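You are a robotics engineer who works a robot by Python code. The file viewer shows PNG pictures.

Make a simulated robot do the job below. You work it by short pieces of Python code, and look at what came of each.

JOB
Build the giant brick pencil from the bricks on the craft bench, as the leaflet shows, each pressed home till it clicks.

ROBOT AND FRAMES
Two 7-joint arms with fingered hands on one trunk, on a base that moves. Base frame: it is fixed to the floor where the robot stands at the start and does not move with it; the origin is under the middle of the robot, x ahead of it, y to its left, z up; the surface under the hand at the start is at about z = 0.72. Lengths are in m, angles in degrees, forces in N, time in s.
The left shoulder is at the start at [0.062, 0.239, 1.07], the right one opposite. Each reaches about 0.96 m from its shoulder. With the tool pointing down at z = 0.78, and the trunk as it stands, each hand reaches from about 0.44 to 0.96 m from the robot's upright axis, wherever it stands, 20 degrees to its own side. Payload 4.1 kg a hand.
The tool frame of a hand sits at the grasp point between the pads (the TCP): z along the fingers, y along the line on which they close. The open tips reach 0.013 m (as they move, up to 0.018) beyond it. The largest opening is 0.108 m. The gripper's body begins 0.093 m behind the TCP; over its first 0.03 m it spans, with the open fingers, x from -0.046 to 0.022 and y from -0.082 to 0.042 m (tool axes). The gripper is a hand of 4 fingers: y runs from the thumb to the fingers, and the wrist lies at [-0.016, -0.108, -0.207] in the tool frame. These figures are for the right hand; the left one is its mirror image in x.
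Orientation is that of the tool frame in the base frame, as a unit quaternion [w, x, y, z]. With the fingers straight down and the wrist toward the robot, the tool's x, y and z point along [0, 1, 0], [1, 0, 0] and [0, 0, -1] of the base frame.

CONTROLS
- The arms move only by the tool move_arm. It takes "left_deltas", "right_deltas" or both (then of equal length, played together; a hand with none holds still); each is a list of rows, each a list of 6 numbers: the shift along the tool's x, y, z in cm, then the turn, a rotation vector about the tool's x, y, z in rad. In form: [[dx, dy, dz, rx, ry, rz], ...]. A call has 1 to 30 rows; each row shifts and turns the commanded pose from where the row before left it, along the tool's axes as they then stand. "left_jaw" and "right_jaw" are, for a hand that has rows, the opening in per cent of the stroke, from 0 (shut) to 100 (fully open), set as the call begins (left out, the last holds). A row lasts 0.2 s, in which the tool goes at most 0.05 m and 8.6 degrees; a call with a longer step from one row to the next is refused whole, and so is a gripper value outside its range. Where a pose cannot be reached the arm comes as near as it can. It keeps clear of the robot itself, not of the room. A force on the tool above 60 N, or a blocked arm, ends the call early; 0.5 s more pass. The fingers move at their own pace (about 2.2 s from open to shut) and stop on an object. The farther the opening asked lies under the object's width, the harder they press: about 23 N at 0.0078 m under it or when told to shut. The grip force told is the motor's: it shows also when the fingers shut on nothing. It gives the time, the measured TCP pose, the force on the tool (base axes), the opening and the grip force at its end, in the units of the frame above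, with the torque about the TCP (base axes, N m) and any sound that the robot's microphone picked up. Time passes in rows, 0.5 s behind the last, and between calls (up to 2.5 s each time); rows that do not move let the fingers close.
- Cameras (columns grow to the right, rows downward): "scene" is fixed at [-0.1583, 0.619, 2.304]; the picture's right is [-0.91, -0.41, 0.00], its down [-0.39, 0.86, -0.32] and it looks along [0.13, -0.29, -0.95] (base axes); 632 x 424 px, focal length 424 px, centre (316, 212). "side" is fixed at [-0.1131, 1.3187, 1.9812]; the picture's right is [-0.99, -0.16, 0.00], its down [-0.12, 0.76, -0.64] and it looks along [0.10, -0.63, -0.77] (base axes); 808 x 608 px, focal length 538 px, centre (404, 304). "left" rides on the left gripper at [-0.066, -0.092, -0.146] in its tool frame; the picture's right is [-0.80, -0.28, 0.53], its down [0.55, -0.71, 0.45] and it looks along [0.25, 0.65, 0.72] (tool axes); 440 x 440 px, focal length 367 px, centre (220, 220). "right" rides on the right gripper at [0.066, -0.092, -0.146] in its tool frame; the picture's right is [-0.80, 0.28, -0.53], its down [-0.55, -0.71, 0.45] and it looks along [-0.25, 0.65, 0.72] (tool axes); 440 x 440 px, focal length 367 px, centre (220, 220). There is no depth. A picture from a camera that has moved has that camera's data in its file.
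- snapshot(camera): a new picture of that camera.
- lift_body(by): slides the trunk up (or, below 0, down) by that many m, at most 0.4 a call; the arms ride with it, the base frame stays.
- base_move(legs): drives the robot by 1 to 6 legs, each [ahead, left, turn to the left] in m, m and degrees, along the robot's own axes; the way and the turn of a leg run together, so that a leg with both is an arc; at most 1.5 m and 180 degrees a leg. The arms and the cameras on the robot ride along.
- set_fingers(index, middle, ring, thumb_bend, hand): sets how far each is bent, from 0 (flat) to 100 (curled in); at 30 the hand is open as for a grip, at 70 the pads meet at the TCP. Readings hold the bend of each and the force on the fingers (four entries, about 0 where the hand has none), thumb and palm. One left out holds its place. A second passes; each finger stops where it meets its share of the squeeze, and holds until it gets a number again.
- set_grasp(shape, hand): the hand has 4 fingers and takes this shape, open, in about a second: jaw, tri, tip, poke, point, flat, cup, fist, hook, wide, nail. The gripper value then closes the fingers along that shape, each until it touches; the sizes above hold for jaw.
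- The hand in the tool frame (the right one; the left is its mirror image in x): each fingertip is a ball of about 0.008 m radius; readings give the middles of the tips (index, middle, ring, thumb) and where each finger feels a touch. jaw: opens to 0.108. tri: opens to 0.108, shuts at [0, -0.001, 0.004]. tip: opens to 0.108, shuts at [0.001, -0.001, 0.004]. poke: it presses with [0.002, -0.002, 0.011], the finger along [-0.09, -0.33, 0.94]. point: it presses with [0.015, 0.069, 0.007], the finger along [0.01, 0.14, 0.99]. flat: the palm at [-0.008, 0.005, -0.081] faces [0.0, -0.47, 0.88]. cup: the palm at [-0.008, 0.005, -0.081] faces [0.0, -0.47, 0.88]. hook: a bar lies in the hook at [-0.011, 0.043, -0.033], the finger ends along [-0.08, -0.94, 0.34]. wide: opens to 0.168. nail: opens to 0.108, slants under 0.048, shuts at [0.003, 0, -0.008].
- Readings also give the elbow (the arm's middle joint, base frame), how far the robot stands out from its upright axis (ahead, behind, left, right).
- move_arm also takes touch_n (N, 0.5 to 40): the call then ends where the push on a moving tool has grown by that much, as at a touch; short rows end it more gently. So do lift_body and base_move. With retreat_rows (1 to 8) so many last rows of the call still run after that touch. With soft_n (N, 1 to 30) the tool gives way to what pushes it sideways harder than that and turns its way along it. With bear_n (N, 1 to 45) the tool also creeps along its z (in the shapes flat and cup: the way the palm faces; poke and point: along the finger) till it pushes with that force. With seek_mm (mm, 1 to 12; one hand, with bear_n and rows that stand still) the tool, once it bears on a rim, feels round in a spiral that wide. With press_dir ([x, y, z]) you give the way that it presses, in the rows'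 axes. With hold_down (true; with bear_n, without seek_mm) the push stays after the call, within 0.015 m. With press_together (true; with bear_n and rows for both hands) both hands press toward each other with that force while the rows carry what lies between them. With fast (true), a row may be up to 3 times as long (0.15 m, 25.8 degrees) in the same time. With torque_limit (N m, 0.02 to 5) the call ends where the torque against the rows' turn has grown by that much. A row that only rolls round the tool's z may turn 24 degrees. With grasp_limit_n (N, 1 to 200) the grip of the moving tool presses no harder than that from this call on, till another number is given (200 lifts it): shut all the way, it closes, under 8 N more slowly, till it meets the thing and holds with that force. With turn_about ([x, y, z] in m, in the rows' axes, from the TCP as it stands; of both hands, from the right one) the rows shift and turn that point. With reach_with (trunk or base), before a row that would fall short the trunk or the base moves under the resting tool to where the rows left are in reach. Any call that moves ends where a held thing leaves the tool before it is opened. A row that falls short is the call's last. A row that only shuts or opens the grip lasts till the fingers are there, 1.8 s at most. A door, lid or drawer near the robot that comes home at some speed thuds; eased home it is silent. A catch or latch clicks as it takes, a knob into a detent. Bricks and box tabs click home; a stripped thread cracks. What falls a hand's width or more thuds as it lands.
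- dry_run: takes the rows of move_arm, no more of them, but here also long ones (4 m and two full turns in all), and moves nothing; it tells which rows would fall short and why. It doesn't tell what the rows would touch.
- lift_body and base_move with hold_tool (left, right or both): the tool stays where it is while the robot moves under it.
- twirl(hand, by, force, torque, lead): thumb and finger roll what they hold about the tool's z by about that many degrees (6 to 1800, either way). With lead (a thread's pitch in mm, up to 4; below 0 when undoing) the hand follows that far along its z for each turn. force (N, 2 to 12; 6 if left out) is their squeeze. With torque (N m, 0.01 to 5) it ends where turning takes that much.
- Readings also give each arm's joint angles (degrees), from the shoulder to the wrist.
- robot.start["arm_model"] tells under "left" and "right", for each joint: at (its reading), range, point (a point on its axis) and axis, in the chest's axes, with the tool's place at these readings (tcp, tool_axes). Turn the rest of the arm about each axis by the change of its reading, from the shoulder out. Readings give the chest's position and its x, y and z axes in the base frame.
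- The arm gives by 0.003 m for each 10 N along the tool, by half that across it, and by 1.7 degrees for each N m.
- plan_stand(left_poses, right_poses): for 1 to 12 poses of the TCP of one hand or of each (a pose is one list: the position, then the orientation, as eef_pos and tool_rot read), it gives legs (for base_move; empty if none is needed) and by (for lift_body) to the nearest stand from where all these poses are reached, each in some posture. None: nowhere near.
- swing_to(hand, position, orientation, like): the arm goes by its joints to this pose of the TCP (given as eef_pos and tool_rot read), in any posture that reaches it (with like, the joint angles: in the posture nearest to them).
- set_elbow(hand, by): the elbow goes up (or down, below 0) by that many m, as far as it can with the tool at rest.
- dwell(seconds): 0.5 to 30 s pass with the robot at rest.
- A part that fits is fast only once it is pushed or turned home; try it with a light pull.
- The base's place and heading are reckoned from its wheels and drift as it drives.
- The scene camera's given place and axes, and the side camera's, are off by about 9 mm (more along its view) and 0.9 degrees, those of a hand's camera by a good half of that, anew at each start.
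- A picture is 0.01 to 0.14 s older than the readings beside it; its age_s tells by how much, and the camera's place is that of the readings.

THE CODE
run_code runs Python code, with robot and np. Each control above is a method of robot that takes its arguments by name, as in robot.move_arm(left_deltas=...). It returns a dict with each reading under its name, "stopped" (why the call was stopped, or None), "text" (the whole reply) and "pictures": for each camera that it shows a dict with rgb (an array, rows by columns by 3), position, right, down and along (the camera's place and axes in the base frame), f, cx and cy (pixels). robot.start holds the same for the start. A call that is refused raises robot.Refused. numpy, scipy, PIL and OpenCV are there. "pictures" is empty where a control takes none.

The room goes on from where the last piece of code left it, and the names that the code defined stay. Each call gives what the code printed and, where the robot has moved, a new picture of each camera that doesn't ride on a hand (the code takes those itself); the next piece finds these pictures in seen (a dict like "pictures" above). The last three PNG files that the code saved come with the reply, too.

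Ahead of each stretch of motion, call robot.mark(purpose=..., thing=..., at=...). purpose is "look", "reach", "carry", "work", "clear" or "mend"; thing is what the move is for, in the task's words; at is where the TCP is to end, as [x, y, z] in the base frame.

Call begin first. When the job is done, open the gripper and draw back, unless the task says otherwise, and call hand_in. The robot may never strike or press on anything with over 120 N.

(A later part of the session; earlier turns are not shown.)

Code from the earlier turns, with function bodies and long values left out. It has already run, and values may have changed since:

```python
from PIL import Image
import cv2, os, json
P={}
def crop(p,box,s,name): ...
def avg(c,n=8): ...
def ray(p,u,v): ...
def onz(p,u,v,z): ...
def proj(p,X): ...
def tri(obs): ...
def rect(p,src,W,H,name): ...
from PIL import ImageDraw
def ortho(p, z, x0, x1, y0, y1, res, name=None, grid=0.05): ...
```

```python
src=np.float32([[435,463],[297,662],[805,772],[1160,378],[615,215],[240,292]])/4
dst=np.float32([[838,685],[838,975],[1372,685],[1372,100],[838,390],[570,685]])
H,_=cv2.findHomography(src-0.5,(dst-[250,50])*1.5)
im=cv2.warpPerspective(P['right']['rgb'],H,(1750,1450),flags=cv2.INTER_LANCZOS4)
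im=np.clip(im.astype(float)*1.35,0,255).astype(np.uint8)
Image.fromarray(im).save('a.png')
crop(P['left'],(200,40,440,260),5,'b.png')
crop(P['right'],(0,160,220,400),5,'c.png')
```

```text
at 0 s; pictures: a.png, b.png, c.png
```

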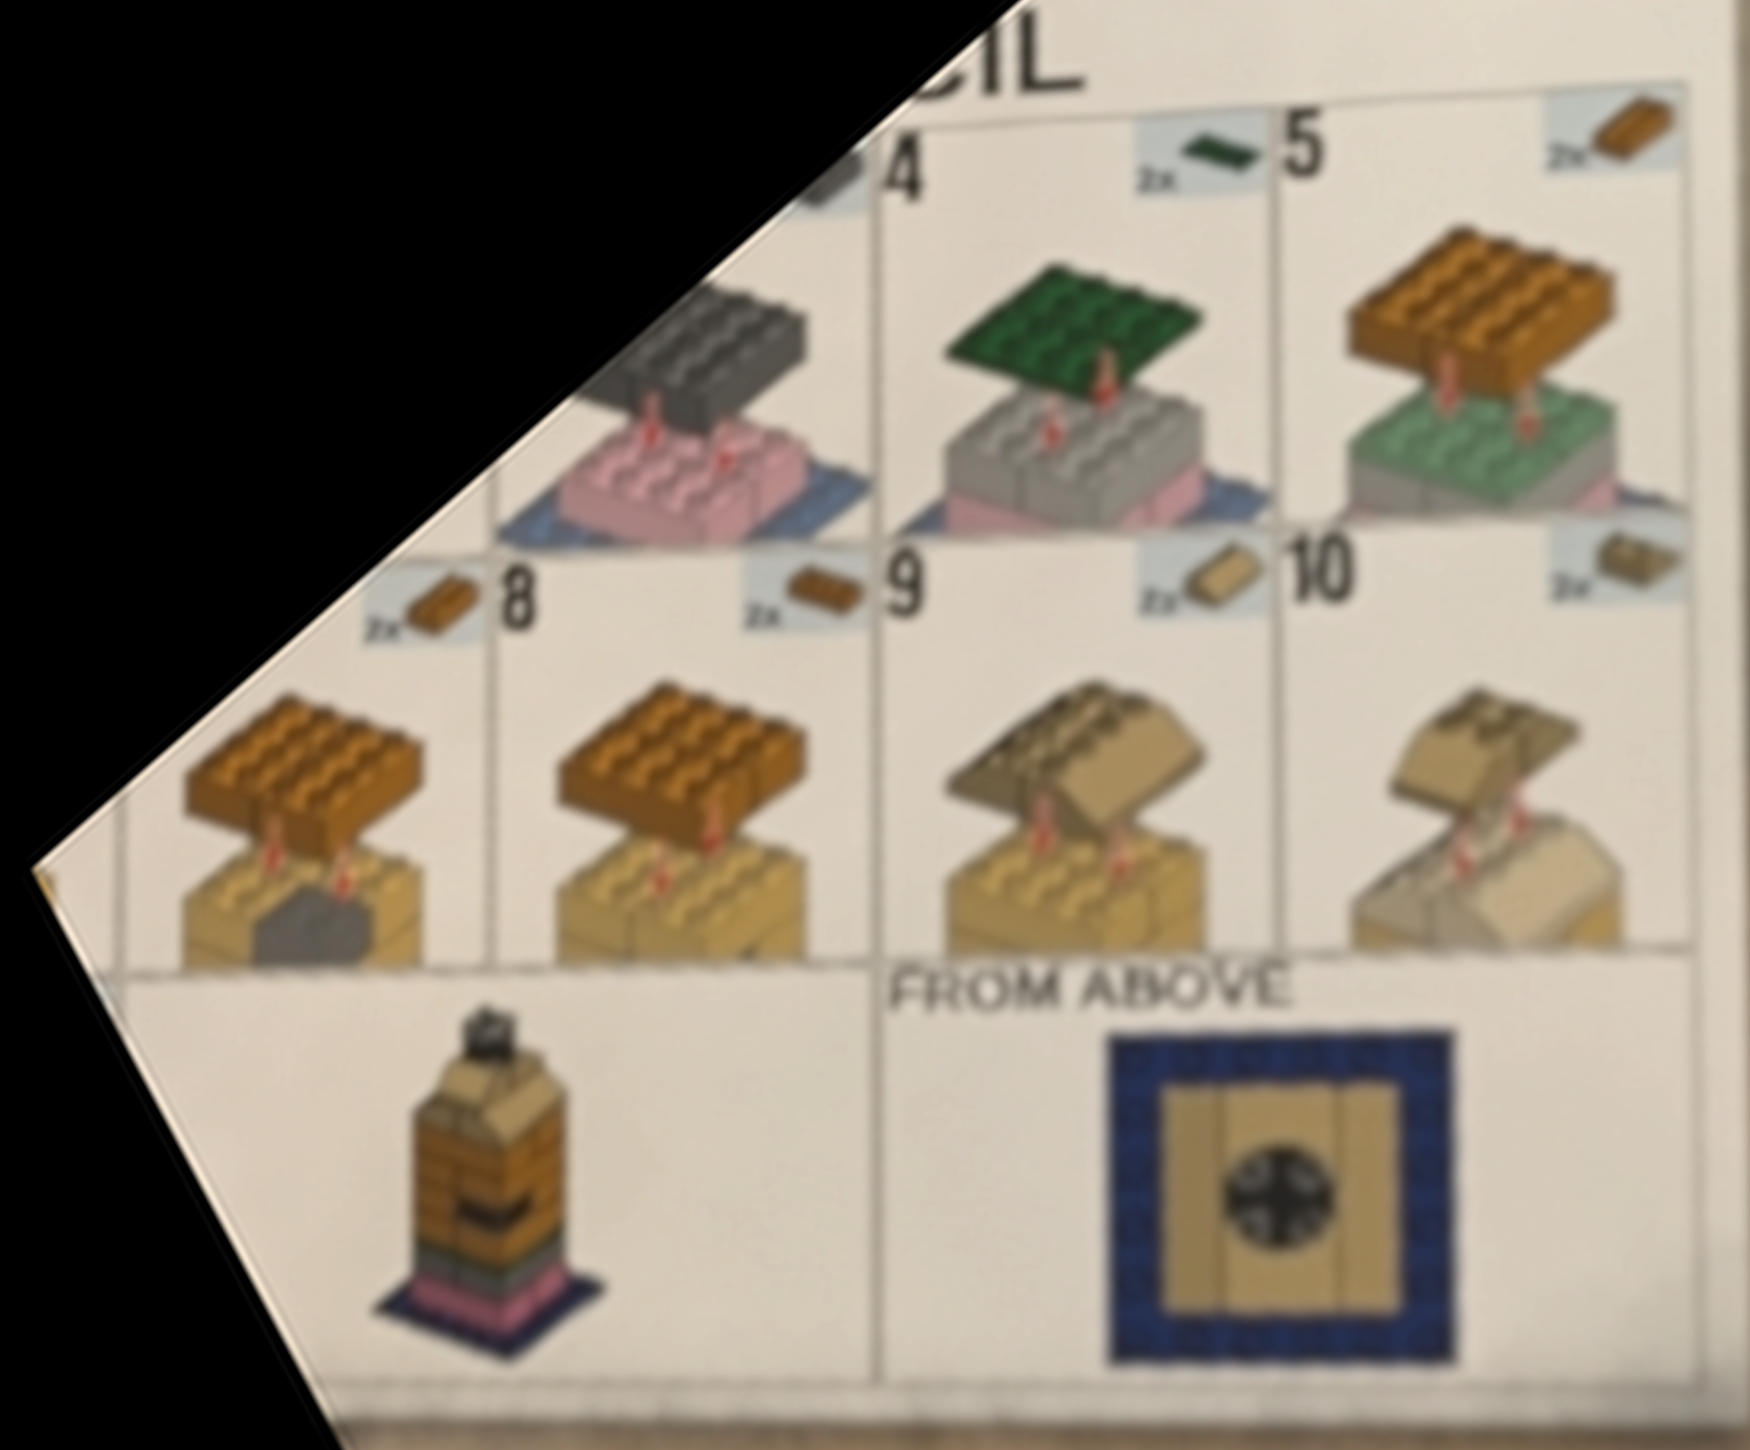

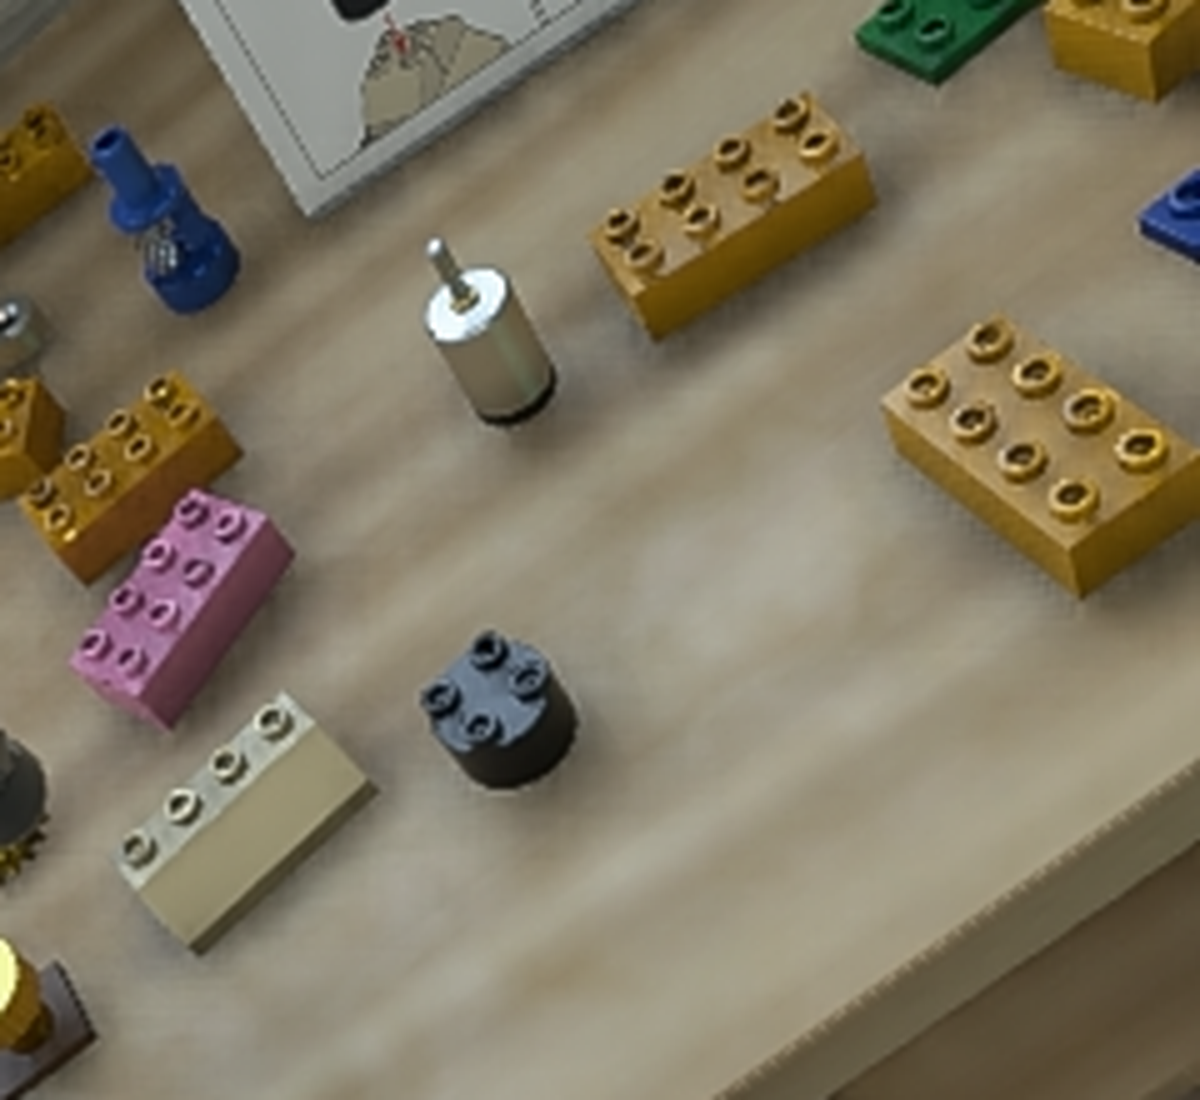

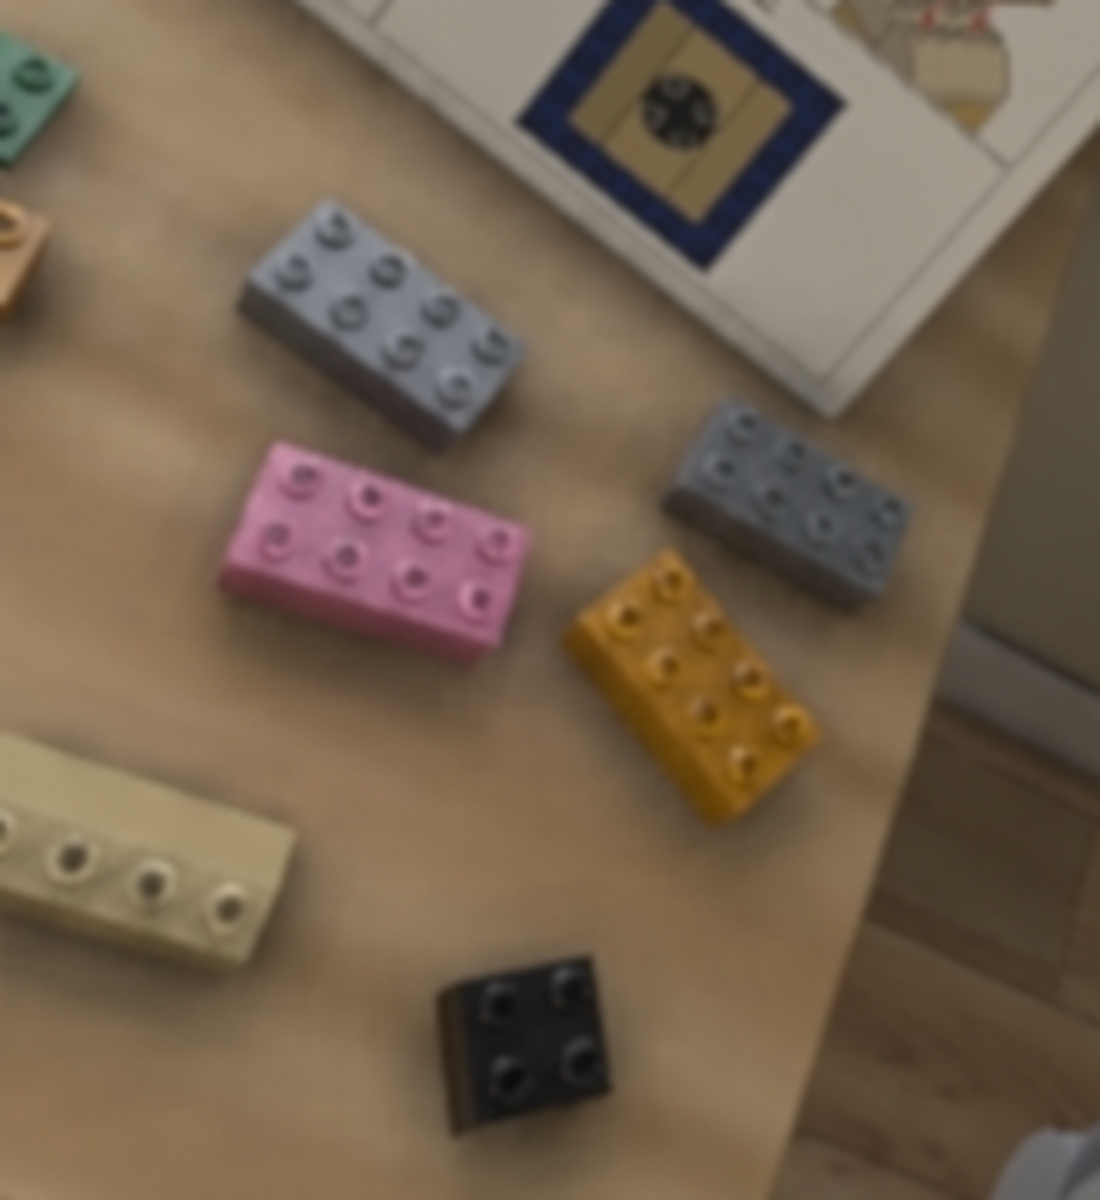

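```python
lib=r'''
import numpy as np, cv2
from PIL import Image, ImageDraw
from scipy.spatial.transform import Rotation as Rot
from scipy.optimize import least_squares
from scipy.ndimage import map_coordinates, gaussian_filter
D=dict(p=0.016,h=0.0192,hp=0.0064,hb=0.0064,rs=0.0048,ri=0.003,hs=0.0036,gap=0.0001,lip=0.0035)
def q2R(q): return Rot.from_quat([q[1],q[2],q[3],q[0]]).as_matrix()
def R2q(R):
    x,y,z,w=Rot.from_matrix(R).as_quat(); return [w,x,y,z]
def Rz(a): a=np.radians(a); return np.array([[np.cos(a),-np.sin(a),0],[np.sin(a),np.cos(a),0],[0,0,1.]])
def TT(R,t): T=np.eye(4);T[:3,:3]=R;T[:3,3]=t;return T
def T4(x,y,z,a): return TT(Rz(a),[x,y,z])
def T6(v): return TT(Rot.from_rotvec(v[3:6]).as_matrix(),v[:3])
def inv(T): return TT(T[:3,:3].T,-T[:3,:3].T@T[:3,3])
def ap(T,X): return np.asarray(X)@T[:3,:3].T+T[:3,3]
def yawof(T): return np.degrees(np.arctan2(T[1,0],T[0,0]))
def camT(p):
    R=np.stack([p['right'],p['down'],p['along']],1); U,_,V=np.linalg.svd(R); return TT(U@V,p['position'])
def prj(Tc,f,c,X):
    Y=ap(inv(Tc),X); return Y[...,:2]/Y[...,2:3]*f+np.asarray(c)
# kinds: origin at the middle of the underside, long axis = x, slopes fall toward -y
def shape(kind,D=D):
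    p=D['p'];g=D['gap']
    nx,ny,h={'b24':(4,2,D['h']),'b22':(2,2,D['h']),'p24':(4,2,D['hp']),'base':(6,6,D['hb']),'s24':(4,2,D['h']),'s22':(2,2,D['h']),'round':(2,2,D['h'])}[kind]
    a=nx*p/2-g;b=ny*p/2-g
    studs=[((i-(nx-1)/2)*p,(j-(ny-1)/2)*p) for i in range(nx) for j in range(ny) if not(kind[0]=='s' and j==0)]
    return a,b,h,studs
def model(kind,D=D,n=None,step=0.003,nc=14):
    """edge samples: points, tangents, tags ; solids for hiding"""
    a,b,h,studs=shape(kind,D); P=[];Tn=[];tag=[]
    a0,b0,_,_=shape(kind)
    def line(A,B,t,L):
        A=np.array(A,float);B=np.array(B,float); k=max(1,int(round(L/step)))
        for s in (np.arange(k)+.5)/k*0.9+0.05: P.append(A+(B-A)*s);Tn.append((B-A)/np.linalg.norm(B-A));tag.append(t)
    def circ(cx,cy,z,r,t,k):
        for th in (np.arange(k)+.3)*2*np.pi/k: P.append([cx+r*np.cos(th),cy+r*np.sin(th),z]);Tn.append([-np.sin(th),np.cos(th),0]);tag.append(t)
    La=round(a0/0.008)*0.016;Lb=round(b0/0.008)*0.016;Lh=0.012 if kind not in('p24','base') else 0.002
    if kind=='round':
        circ(0,0,h,a,0,40);circ(0,0,0,a,1,40)
        k=24;th=np.arange(k)*2*np.pi/k
        planes=[[np.cos(t),np.sin(t),0,a*0.99] for t in th]+[[0,0,1,h],[0,0,-1,0]]
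    else:
        planes=[[1,0,0,a],[-1,0,0,a],[0,1,0,b],[0,-1,0,b],[0,0,1,h],[0,0,-1,0]]
        for s in(-1,1):
            line([-a,s*b,0],[a,s*b,0],1,La);line([s*a,-b,0],[s*a,b,0],1,Lb)
        if kind[0]=='s':
            l=D['lip'];nn=np.array([0,-(h-l),b]);nn/=np.linalg.norm(nn);planes.append([*nn,nn[2]*h])
            line([-a,b,h],[a,b,h],0,La);line([-a,0,h],[a,0,h],0,La);line([-a,-b,l],[a,-b,l],0,La)
            for s in(-1,1):
                line([s*a,0,h],[s*a,b,h],0,Lb/2);line([s*a,0,h],[s*a,-b,l],0,0.02);line([s*a,b,0],[s*a,b,h],2,Lh)
        else:
            for s in(-1,1):
                line([-a,s*b,h],[a,s*b,h],0,La);line([s*a,-b,h],[s*a,b,h],0,Lb)
                if Lh>0.005:
                    for t in(-1,1): line([s*a,t*b,0],[s*a,t*b,h],2,Lh)
    for (x,y) in studs:
        circ(x,y,h+D['hs'],D['rs'],3,nc);circ(x,y,h+D['hs'],D['ri'],4,nc-4);circ(x,y,h,D['rs'],5,nc)
    return dict(P=np.array(P),T=np.array(Tn,float),tag=np.array(tag),planes=np.array(planes,float),studs=np.array(studs),h=h,kind=kind,D=D)
def hidden(m,o,X,eps=2e-4,studs=True):
    """which of X (brick frame) are hidden from o by the brick"""
    d=X-o; L=np.linalg.norm(d,axis=1); d=d/L[:,None]
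    N=m['planes'][:,:3];c=m['planes'][:,3]-eps*0.5
    den=d@N.T; num=c-N@o
    with np.errstate(divide='ignore',invalid='ignore'): t=num/den
    tin=np.where(den<0,t,-1e9).max(1); tout=np.where(den>0,t,1e9).min(1)
    H=(tin<tout)&(tin<L-eps)&(tout>0)
    if studs:
        r=m['D']['rs']-eps*0.5;z0=m['h'];z1=z0+m['D']['hs']-eps*0.5
        oc=o[:2]-m['studs']; A=(d[:,:2]**2).sum(1)[:,None]; B=d[:,:2]@oc.T; C=(oc**2).sum(1)-r*r
        disc=B*B-A*C; s=np.sqrt(np.maximum(disc,0)); t0=(-B-s)/A; t1=(-B+s)/A
        za=((z0-o[2])/d[:,2])[:,None]; zb=((z1-o[2])/d[:,2])[:,None]
        lo=np.maximum(t0,np.minimum(za,zb)); hi=np.minimum(t1,np.maximum(za,zb))
        H|=((disc>0)&(lo<hi)&(lo<L[:,None]-eps)).any(1)
    return H
def grads(rgb,s):
    I=np.sqrt(rgb.astype(np.float32)+8)*16
    return (np.stack([gaussian_filter(I[...,k],s,order=(0,1)) for k in range(3)],-1),np.stack([gaussian_filter(I[...,k],s,order=(1,0)) for k in range(3)],-1))
def gsample(G,uv,n):
    co=[uv[...,1]-.5,uv[...,0]-.5]; out=0
    for k in range(3):
        out=out+(map_coordinates(G[0][...,k],co,order=1)*n[...,0]+map_coordinates(G[1][...,k],co,order=1)*n[...,1])**2
    return np.sqrt(out)
def getG(v,s):
    if ('G',s) not in v: v[('G',s)]=grads(v['rgb'],s)
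    return v[('G',s)]
def samples(v,Tc,Tb,m,occ=(),tags=None,mask=None):
    o=ap(inv(Tb),Tc[:3,3]); ok=~hidden(m,o,m['P'])
    if tags is not None: ok&=np.isin(m['tag'],tags)
    X=ap(Tb,m['P'])
    for (m2,T2) in occ: ok&=~hidden(m2,ap(inv(T2),Tc[:3,3]),ap(inv(T2),X),eps=4e-4)
    c=(v['cx'],v['cy']); uv=prj(Tc,v['f'],c,X); t=prj(Tc,v['f'],c,ap(Tb,m['P']+m['T']*1e-4))-uv
    t/=np.linalg.norm(t,axis=1)[:,None]+1e-12; n=np.stack([-t[:,1],t[:,0]],1)
    Hh,Ww=v['rgb'].shape[:2]
    ok&=(uv[:,0]>3)&(uv[:,0]<Ww-3)&(uv[:,1]>3)&(uv[:,1]<Hh-3)&(ap(inv(Tc),X)[:,2]>0.02)
    if mask is None: mask=v.get('mask')
    if mask is not None:
        ii=np.clip(uv.astype(int),0,[Ww-1,Hh-1]); ok&=~mask[ii[:,1],ii[:,0]]
    i=np.where(ok)[0]; return i,uv[i],n[i]
def search(v,uv,n,R,s=0.8,thr=3.0):
    ds=np.arange(-R,R+.01,0.25); pts=uv[:,None,:]+n[:,None,:]*ds[None,:,None]
    g=gsample(getG(v,s),pts,np.broadcast_to(n[:,None,:],pts.shape))
    pk=np.zeros_like(g,bool); pk[:,1:-1]=(g[:,1:-1]>=g[:,:-2])&(g[:,1:-1]>g[:,2:])
    sc=np.where(pk,np.sqrt(g)*np.exp(-0.5*(ds/(R*0.8))**2),0); j=np.clip(sc.argmax(1),1,len(ds)-2); r=np.arange(len(j))
    a,b,c=g[r,j-1],g[r,j],g[r,j+1]; off=np.clip((a-c)/(2*(a-2*b+c)-1e-9),-1,1)*0.25
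    ok=(sc.max(1)>0)&(b>thr)
    return ds[j]+off,ok,np.minimum(b/12,1)
def overlay(v,items,box=None,s=4,name=None,gain=1.0):
    """items: (Tc,Tb,m[,occ])"""
    UV=[]
    for it in items:
        i,uv,n=samples(v,it[0],it[1],it[2],it[3] if len(it)>3 else ());UV.append(uv)
    UV=np.concatenate(UV)
    if box is None: box=[int(UV[:,0].min()-12),int(UV[:,1].min()-12),int(UV[:,0].max()+12),int(UV[:,1].max()+12)]
    if s is None: s=900/max(box[2]-box[0],box[3]-box[1])
    rgb=v['rgb'] if gain==1 else (255*(v['rgb']/255.)**(1/gain)).astype(np.uint8)
    im=Image.fromarray(rgb).crop(box); im=im.resize((int(im.width*s),int(im.height*s)),Image.BICUBIC); d=ImageDraw.Draw(im)
    sx=im.width/(box[2]-box[0]);sy=im.height/(box[3]-box[1])
    for u,w in UV:
        x=(u-box[0])*sx;y=(w-box[1])*sy; d.ellipse([x-1.3,y-1.3,x+1.3,y+1.3],fill=(0,255,255))
    if name: im.save(name)
    return im
def tile(ims,name):
    W=sum(i.width for i in ims);H=max(i.height for i in ims);o=Image.new('RGB',(W,H));x=0
    for i in ims:o.paste(i,(x,0));x+=i.width
    o.save(name)
def fit(terms,x0,Rs=(3,2,1.5,1.2,1.2),prior=None,xs=None,fs=0.4):
    """terms(x)-> list of (view,Tc,Tb,model,occ,tags)"""
    x=np.array(x0,float)
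    for R in Rs:
        obs=[]
        for (v,Tc,Tb,m,occ,tags) in terms(x):
            i,uv,n=samples(v,Tc,Tb,m,occ,tags)
            if len(i)==0: obs.append(None);continue
            d,ok,w=search(v,uv,n,R,s=0.8 if R<2.5 else 1.1)
            obs.append((i[ok],(uv+n*d[:,None])[ok],n[ok],w[ok]))
        def res(x,pr=True):
            out=[]
            for (v,Tc,Tb,m,occ,tags),ob in zip(terms(x),obs):
                if ob is None: continue
                r=((prj(Tc,v['f'],(v['cx'],v['cy']),ap(Tb,m['P'][ob[0]]))-ob[1])*ob[2]).sum(1)
                f_=fs*max(1,R/1.5)
                out.append(np.sign(r)*f_*np.sqrt(np.log1p((r/f_)**2))*np.sqrt(ob[3]) if pr else r)
            if prior is not None and pr: out.append(np.atleast_1d(prior(x)))
            return np.concatenate(out)
        so=least_squares(res,x,x_scale=xs if xs is not None else 'jac',max_nfev=25); x=so.x
    r=res(x,False); 
    return x,dict(n=len(r),med=round(float(np.median(np.abs(r))),3),inl=round(float((np.abs(r)<0.6).mean()),2),J=so.jac)
def coarse(v,Tc,m,x,y,z,a,rxy=0.012,ra=8,sxy=0.001,sa=2,occ=(),tags=(0,1,2,3,4),s=1.0):
    best=(-1,);G=getG(v,s);g=np.arange(-rxy,rxy+1e-9,sxy);dx,dy=[q.ravel() for q in np.meshgrid(g,g)]
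    for aa in np.arange(a-ra,a+ra+.01,sa):
        Tb=T4(x,y,z,aa); i,uv,n=samples(v,Tc,Tb,m,occ,tags)
        if len(i)>260: k=np.linspace(0,len(i)-1,260).astype(int); i=i[k];n=n[k]
        X=ap(Tb,m['P'][i])[None]+np.stack([dx,dy,0*dx],1)[:,None,:]
        uv=prj(Tc,v['f'],(v['cx'],v['cy']),X)
        sc=np.sqrt(np.minimum(gsample(G,uv,np.broadcast_to(n,uv.shape)),25)).mean(1); k=sc.argmax()
        if sc[k]>best[0]: best=(sc[k],x+dx[k],y+dy[k],aa)
    return best
'''
open('lib.py','w').write(lib); exec(lib)
vl=P['left']; vr=P['right']
for nm,v,u,w in [('Y4',vl,408,124),('Y3',vl,345,78),('pinkB',vl,234,157),('T2',vl,247,203),('round',vl,297,177),('pinkA',vr,76,267),('greyA',vr,78,223),('Y1',vr,139,296),('greyB',vr,159,258),('blk',vr,107,368)]:
    print(nm,onz(v,u,w,0.741).round(4))
Tc=camT(vl); m=model('b24')
c=onz(vl,408,124,0.741); b=coarse(vl,Tc,m,c[0],c[1],0.72,5); print(b)
def terms(x):
    d=dict(D,h=x[4],rs=x[5],ri=x[6],hs=x[7]); return [(vl,Tc,T4(*x[:4]),model('b24',d),(),None)]
x,info=fit(terms,[b[1],b[2],0.72,b[3],0.0192,0.0048,0.003,0.0036],Rs=(2,1.5,1.2,1.2,1.2));print(x.round(4),info['n'],info['med'],info['inl'])
t=terms(x)[0]; overlay(vl,[t[1:4]],s=12,name='a.png')
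```

```text
Y4 [0.5825 0.3565 0.741 ]
Y3 [0.7025 0.3645 0.741 ]
pinkB [0.7064 0.5406 0.741 ]
T2 [0.6203 0.5531 0.741 ]
round [0.609  0.4837 0.741 ]
pinkA [0.6648 0.1081 0.741 ]
greyA [0.7167 0.1367 0.741 ]
Y1 [0.6735 0.024  0.741 ]
greyB [0.7364 0.0233 0.741 ]
blk [0.5813 0.0192 0.741 ]
(np.float64(4.0197158608902415), np.float64(0.5844832491950838), np.float64(0.3574739659579747), np.float64(3.0))
[5.8560e-01 3.5720e-01 7.1890e-01 3.7913e+00 1.8500e-02 4.8000e-03
 2.3000e-03 4.4000e-03] 320 0.156 0.96
at 0 s; pictures: a.png
```

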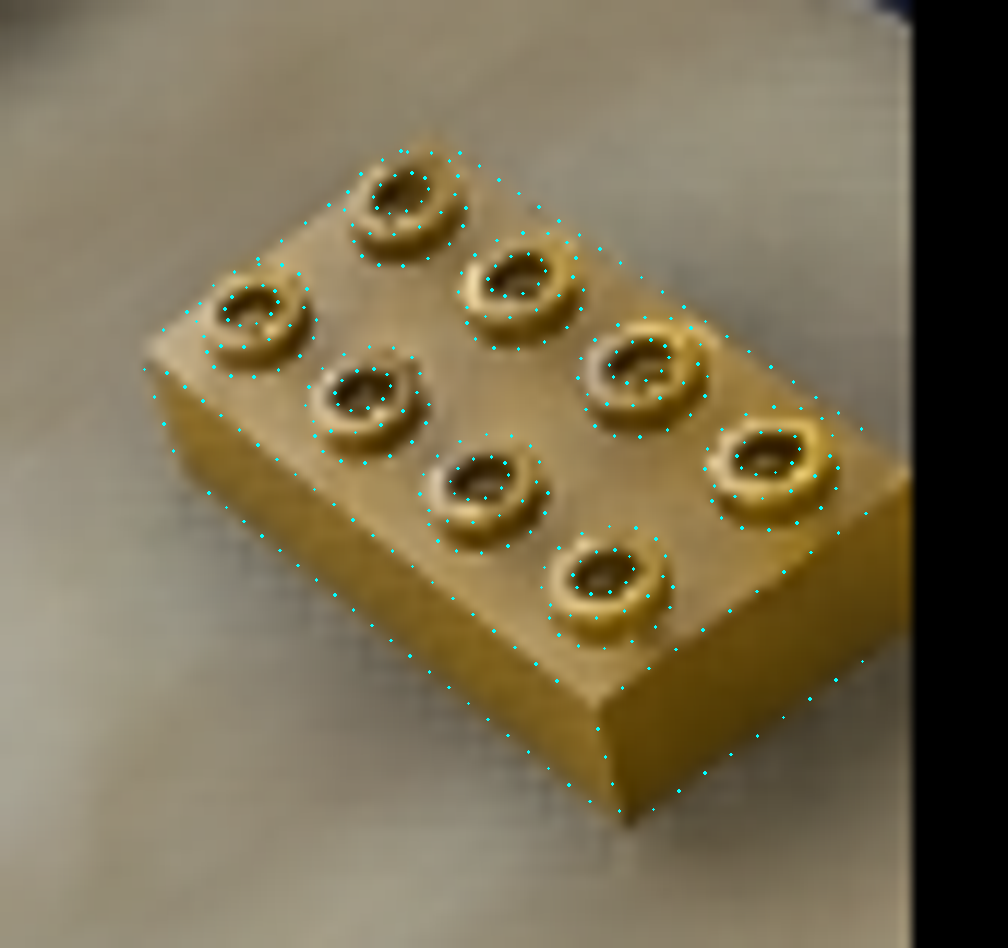

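```python
D.update(ri=0.0026,hs=0.0044,rs=0.0047)
ZT=0.72
def fitone(v,kind,x,y,a,z=None,freez=False,rxy=0.012,ra=10,Tc=None,occ=(),tags=None):
    Tc=camT(v) if Tc is None else Tc; m=model(kind); z=ZT if z is None else z
    b=coarse(v,Tc,m,x,y,z,a,rxy=rxy,ra=ra,occ=occ)
    if freez:
        xx,info=fit(lambda q:[(v,Tc,T4(*q),m,occ,tags)],[b[1],b[2],z,b[3]],Rs=(2,1.5,1.2,1.2))
    else:
        xx,info=fit(lambda q:[(v,Tc,T4(q[0],q[1],z,q[2]),m,occ,tags)],[b[1],b[2],b[3]],Rs=(2,1.5,1.2,1.2)); xx=np.array([xx[0],xx[1],z,xx[2]])
    info.pop('J'); return xx,info
B={}
def guess(v,u,w,z=0.741): return onz(v,u,w,z)[:2]
L=[('Y4','b24',guess(vl,408,124),4),('Y3','b24',guess(vl,345,78),90),('pinkB','b24',guess(vl,234,157),115),('T2','s24',guess(vl,247,203),-80),('round','round',guess(vl,297,177),20),('Y5','b24',guess(vl,222,130),95),('Y22','b22',guess(vl,197,124),-20),('Y6','b24',guess(vl,199,72),90),('greenA','p24',guess(vl,400,34,0.727),96)]
ims=[]
for nm,k,g,a in L:
    xx,info=fitone(vl,k,g[0],g[1],a,ra=24 if k in('round','b22') else 10); print(nm,xx.round(4),info); B[nm]=dict(kind=k,pose=xx)
overlay(vl,[(camT(vl),T4(*B[n[0]]['pose']),model(n[1])) for n in L],s=6,name='a.png')
L=[('pinkA','b24',guess(vr,76,267),108),('greyA','b24',guess(vr,78,223),88),('Y1','b24',guess(vr,139,296),68),('greyB','b24',guess(vr,159,258),93),('blk','b22',guess(vr,107,368),40),('T1','s24',guess(vr,25,327),100)]
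for nm,k,g,a in L:
    xx,info=fitone(vr,k,g[0],g[1],a,ra=24 if k in('round','b22') else 10); print(nm,xx.round(4),info); B[nm]=dict(kind=k,pose=xx)
overlay(vr,[(camT(vr),T4(*B[n[0]]['pose']),model(n[1])) for n in L],s=6,name='b.png')
```

```text
Y4 [0.5842 0.3577 0.72   3.7705] {'n': 318, 'med': 0.221, 'inl': 0.92}
Y3 [ 0.7046  0.3656  0.72   84.4215] {'n': 298, 'med': 0.277, 'inl': 0.81}
pinkB [  0.7075   0.5428   0.72   117.4581] {'n': 325, 'med': 0.282, 'inl': 0.85}
T2 [  0.6261   0.5552   0.72   -78.567 ] {'n': 190, 'med': 0.198, 'inl': 0.88}
round [ 0.6075  0.4844  0.72   15.2665] {'n': 134, 'med': 0.269, 'inl': 0.83}
Y5 [ 0.7702  0.5382  0.72   95.4311] {'n': 313, 'med': 0.294, 'inl': 0.83}
Y22 [  0.8251   0.5695   0.72   -28.2377] {'n': 182, 'med': 0.333, 'inl': 0.77}
Y6 [ 0.9535  0.5298  0.72   88.7345] {'n': 282, 'med': 0.378, 'inl': 0.71}
greenA [ 0.7275  0.2756  0.72   95.7428] {'n': 296, 'med': 0.344, 'inl': 0.77}
pinkA [  0.6644   0.1055   0.72   102.8967] {'n': 252, 'med': 0.344, 'inl': 0.79}
greyA [ 0.7188  0.1363  0.72   84.5304] {'n': 275, 'med': 0.289, 'inl': 0.82}
Y1 [6.76200e-01 2.19000e-02 7.20000e-01 6.80501e+01] {'n': 262, 'med': 0.457, 'inl': 0.62}
greyB [7.37000e-01 1.98000e-02 7.20000e-01 9.14482e+01] {'n': 251, 'med': 0.338, 'inl': 0.71}
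blk [5.83300e-01 1.87000e-02 7.20000e-01 3.77384e+01] {'n': 150, 'med': 0.369, 'inl': 0.72}
T1 [ 0.5805  0.1153  0.72   98.3014] {'n': 140, 'med': 0.396, 'inl': 0.69}
at 0 s; pictures: a.png, b.png
```

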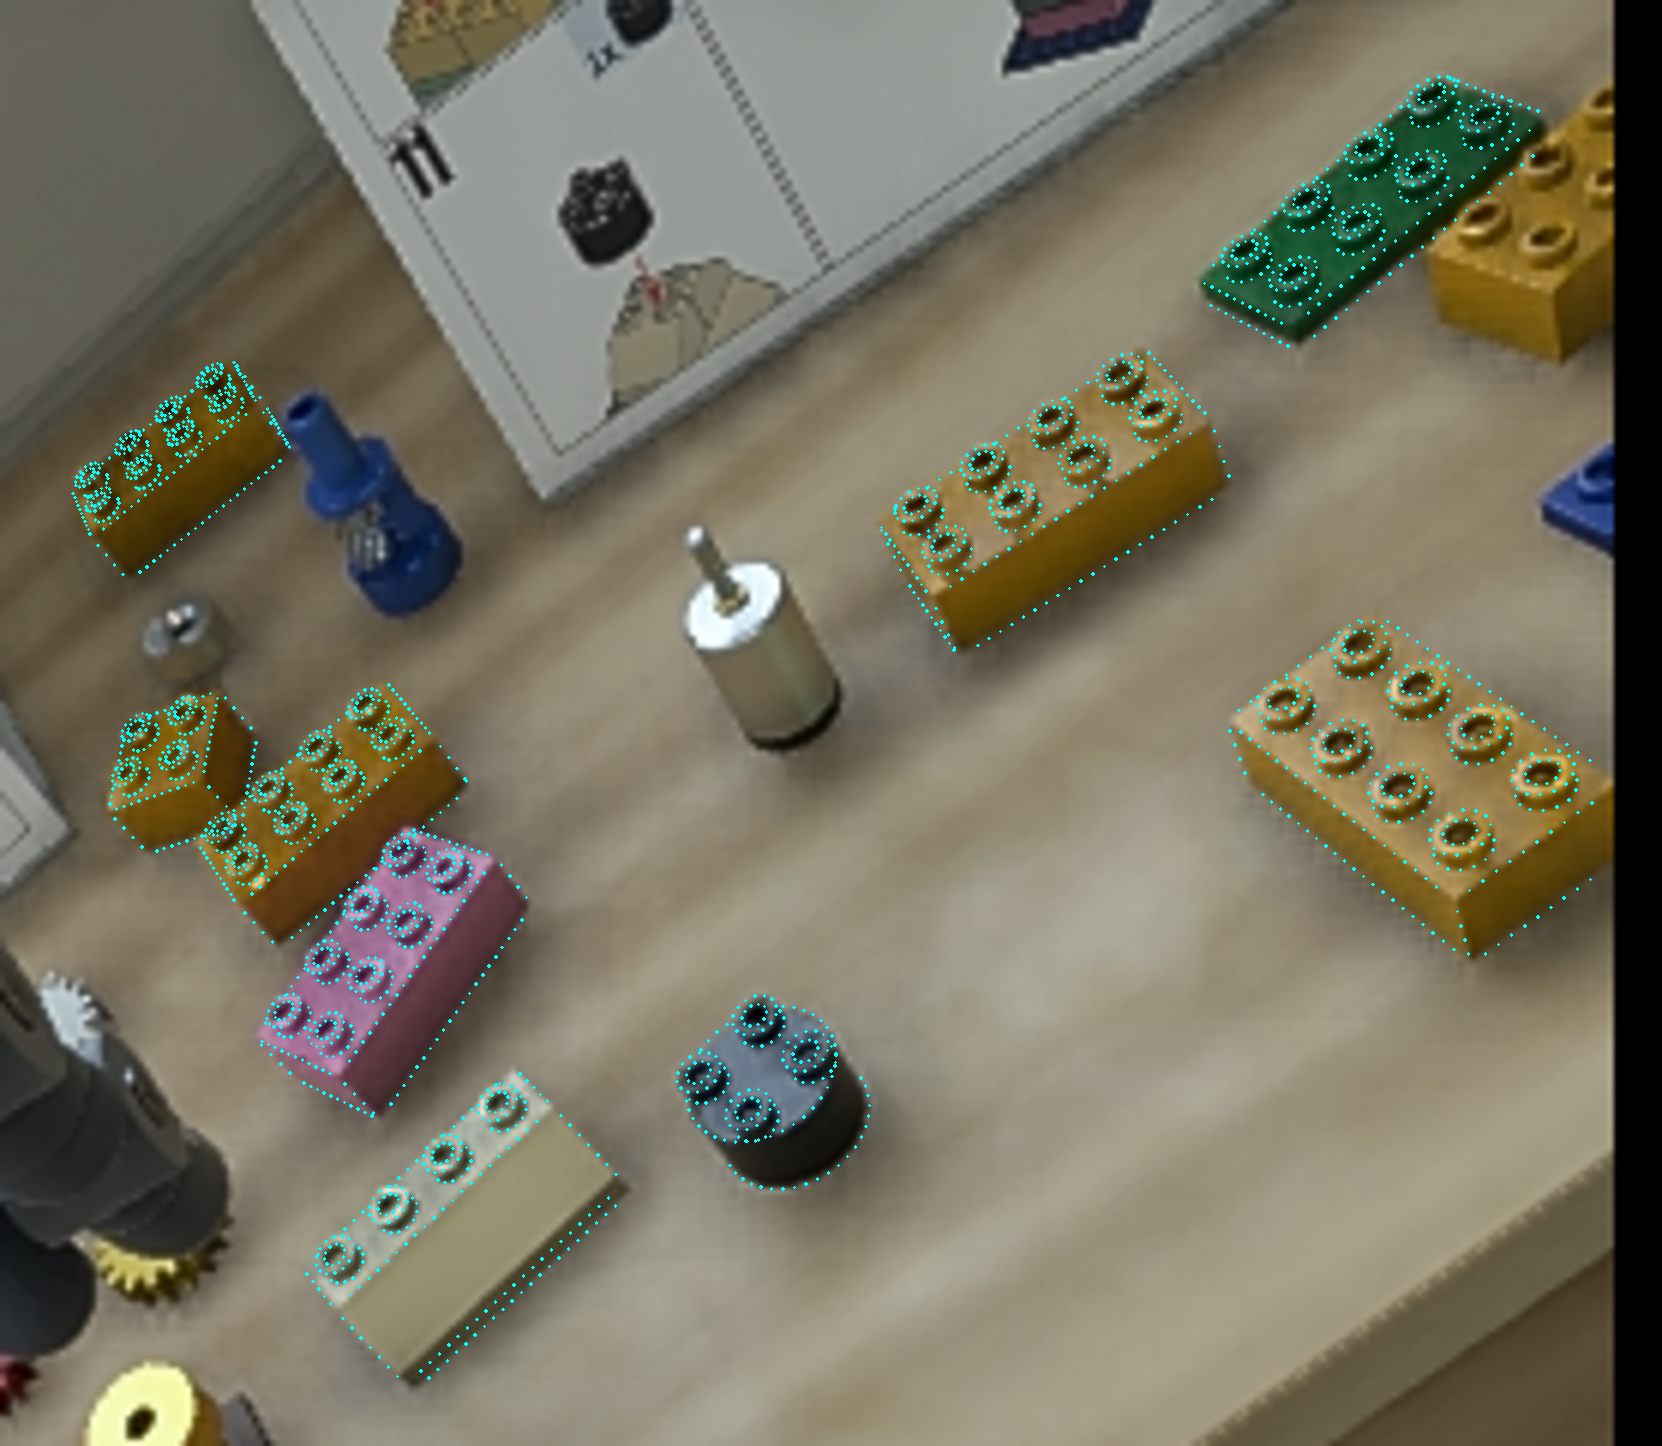

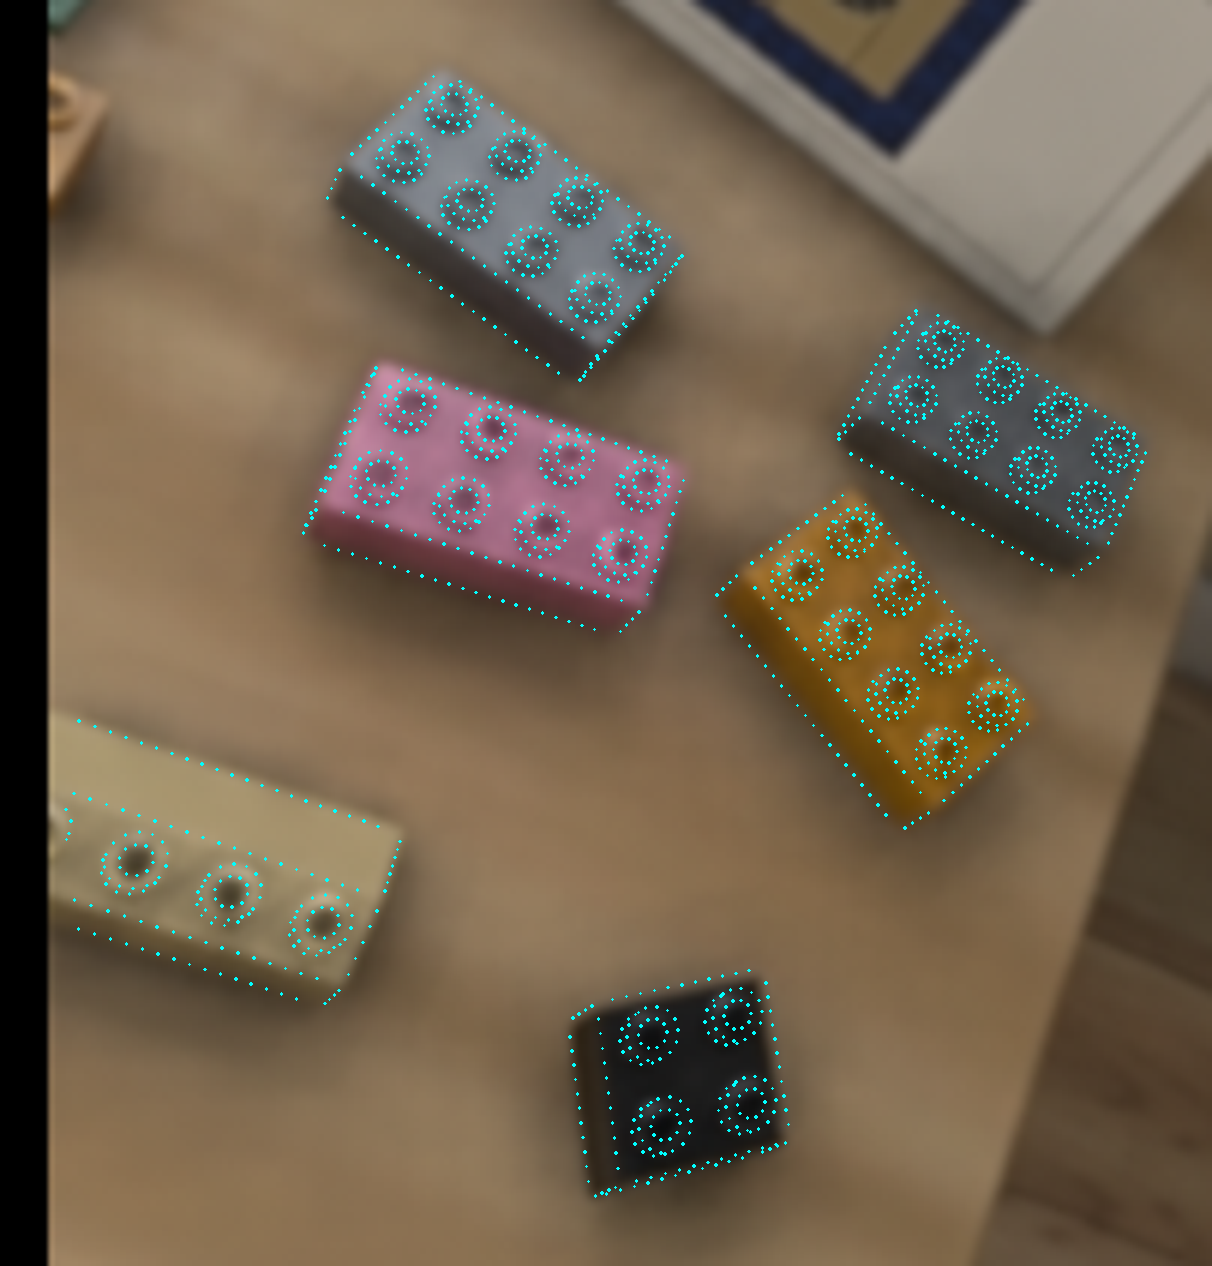

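```python
# top centres read from the top views (px, 0.8 mm each)
def opx(u,w): return np.array([1.0-w*0.0008,1.25-u*0.0008,0.735])
obs={'side':{'Y3':(1130,368),'pinkB':(908,370),'Y5':(915,292),'Y22':(875,222),'Y6':(925,62),'pinkA':(1447,403),'greyA':(1405,337),'Y1':(1552,385),'greyB':(1552,308),'blk':(1558,503),'round':(983,493)},
     'scene':{'Y4':(1163,470),'Y3':(1154,315),'pinkB':(928,314),'Y5':(934,235),'Y22':(895,166),'pinkA':(1471,350),'greyA':(1430,282),'Y1':(1577,333),'greyB':(1578,253),'blk':(1580,454),'round':(1001,443)}}
CT={}
for c in obs:
    uv=np.array([proj(P[c],opx(*obs[c][n])) for n in obs[c]]); X=np.array([[*B[n]['pose'][:2],0.741] for n in obs[c]])
    T0=camT(P[c])
    f=lambda q:np.r_[(prj(T0@T6(q),P[c]['f'],(P[c]['cx'],P[c]['cy']),X)-uv).ravel(),q[:3]/0.01,q[3:]/0.015]
    s=least_squares(f,np.zeros(6)); print(c,s.x.round(4),np.abs(s.fun).max()); CT[c]=T0@T6(s.x)
def withT(p,T):
    q=dict(p); q.update(position=T[:3,3],right=T[:3,0],down=T[:3,1],along=T[:3,2]); return q
PS={c:withT(P[c],CT[c]) for c in CT}
def conv(c,u,w,z): return onz(PS[c],*proj(P[c],opx(u,w)),z)[:2]
for nm,k,c,u,w,z,a in [('Y7','b24','side',630,328,0.741,-12),('greenB','p24','side',585,487,0.728,112),('S1','s22','side',478,365,0.735,0),('S2','s22','side',216,520,0.735,-25),('Y2','b24','side',1278,400,0.741,100),('base','base','scene',1293,476,0.728,6)]:
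    g=conv(c,u,w,z); xx,info=fitone(PS[c],k,g[0],g[1],a,rxy=0.006,ra=12); print(nm,g.round(3),xx.round(4),info); B[nm]=dict(kind=k,pose=xx)
names=list(B)
def terms(x):
    out=[]
    for j,c in enumerate(['side','scene','left','right']):
        T0=(CT[c] if c in CT else camT(P[c]))@T6(x[6*j:6*j+6])
        for i,n in enumerate(names):
            q=x[24+3*i:27+3*i]
            if n in vis[c]: out.append((P[c],T0,T4(q[0],q[1],ZT,q[2]),MM[B[n]['kind']],(),(0,1,2,3) if c in CT else None))
    return out
MM={k:model(k) for k in ['b24','b22','p24','base','s24','s22','round']}
vis={'side':[n for n in names if n not in('Y4','base','T1')],'scene':[n for n in names if n not in('T2',)],'left':['Y4','Y3','pinkB','T2','round','Y5','Y22','Y6','greenA'],'right':['pinkA','greyA','Y1','greyB','blk','T1']}
x0=np.r_[np.zeros(24),np.concatenate([B[n]['pose'][[0,1,3]] for n in names])]
pri=lambda x:np.r_[x[:3]/0.01,x[3:6]/0.015,x[6:9]/0.01,x[9:12]/0.015,x[12:15]/0.003,x[15:18]/0.005,x[18:21]/0.003,x[21:24]/0.005]*0.5
import time;t=time.time()
x,info=fit(terms,x0,Rs=(2,1.5,1.2),prior=pri);print(time.time()-t,x[:24].reshape(4,6).round(4))
for i,n in enumerate(names):
    q=x[24+3*i:27+3*i];B[n]['pose']=np.array([q[0],q[1],ZT,q[2]]);print(n,B[n]['pose'].round(4))
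for j,c in enumerate(['side','scene']): CT[c]=CT[c]@T6(x[6*j:6*j+6])
PS={c:withT(P[c],CT[c]) for c in CT}
overlay(P['side'],[(CT['side'],T4(*B[n]['pose']),MM[B[n]['kind']]) for n in names],s=5,name='a.png')
ortho(PS['side'],0.72,0.4,1.1,-0.1,1.2,0.0008,'b.png');ortho(PS['scene'],0.72,0.4,1.1,-0.1,1.2,0.0008,'c.png')
```

```text
side [-0.0041  0.0127 -0.0416 -0.0071  0.0072  0.0213] 4.16282974281098
scene [ 0.0074  0.0091 -0.0261 -0.0271  0.0102  0.0151] 2.6129045469070165
Y7 [0.745 0.766] [  0.745    0.7654   0.72   -12.3207] {'n': 347, 'med': 0.308, 'inl': 0.77}
greenB [0.624 0.8  ] [  0.6245   0.797    0.72   112.6172] {'n': 323, 'med': 0.329, 'inl': 0.75}
S1 [0.722 0.888] [0.72   0.8849 0.72   9.6909] {'n': 142, 'med': 0.377, 'inl': 0.83}
S2 [0.601 1.104] [  0.6005   1.1034   0.72   -27.5331] {'n': 128, 'med': 0.372, 'inl': 0.77}
Y2 [0.673 0.245] [  0.6746   0.2393   0.72   100.3255] {'n': 306, 'med': 0.345, 'inl': 0.75}
base [0.578 0.249] [0.5763 0.2462 0.72   5.0973] {'n': 1066, 'med': 0.356, 'inl': 0.76}
47.20010018348694 [[ 0.0063  0.0074  0.0114  0.005  -0.0064 -0.0009]
 [-0.021   0.0065 -0.0105  0.0077  0.0129 -0.0067]
 [ 0.0018  0.0015 -0.0058  0.0036  0.0007  0.0027]
 [ 0.0043 -0.0067 -0.0022 -0.0026  0.0023 -0.0029]]
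Y4 [0.5813 0.3536 0.72   3.5826]
Y3 [ 0.7031  0.3609  0.72   84.0715]
pinkB [  0.7067   0.5397   0.72   117.0232]
T2 [  0.6247   0.5526   0.72   -78.574 ]
round [ 0.6054  0.4811  0.72   14.4887]
Y5 [ 0.77    0.5348  0.72   95.2499]
Y22 [  0.8263   0.5663   0.72   -27.409 ]
Y6 [ 0.9557  0.5261  0.72   89.2253]
greenA [ 0.7256  0.2701  0.72   95.4579]
pinkA [  0.6711   0.1043   0.72   103.0637]
greyA [ 0.7261  0.1355  0.72   84.7057]
Y1 [6.83300e-01 1.92000e-02 7.20000e-01 6.83134e+01]
greyB [7.44800e-01 1.73000e-02 7.20000e-01 9.16434e+01]
blk [5.88300e-01 1.62000e-02 7.20000e-01 3.79202e+01]
T1 [ 0.5857  0.1139  0.72   98.3812]
Y7 [  0.7427   0.7649   0.72   -11.9993]
greenB [  0.623    0.7963   0.72   112.2893]
S1 [ 0.7183  0.8837  0.72   10.5942]
S2 [  0.5976   1.1003   0.72   -28.399 ]
Y2 [ 0.6771  0.2401  0.72   99.583 ]
base [0.5791 0.2435 0.72   5.5256]
at 0 s; pictures: a.png, b.png, c.png
```

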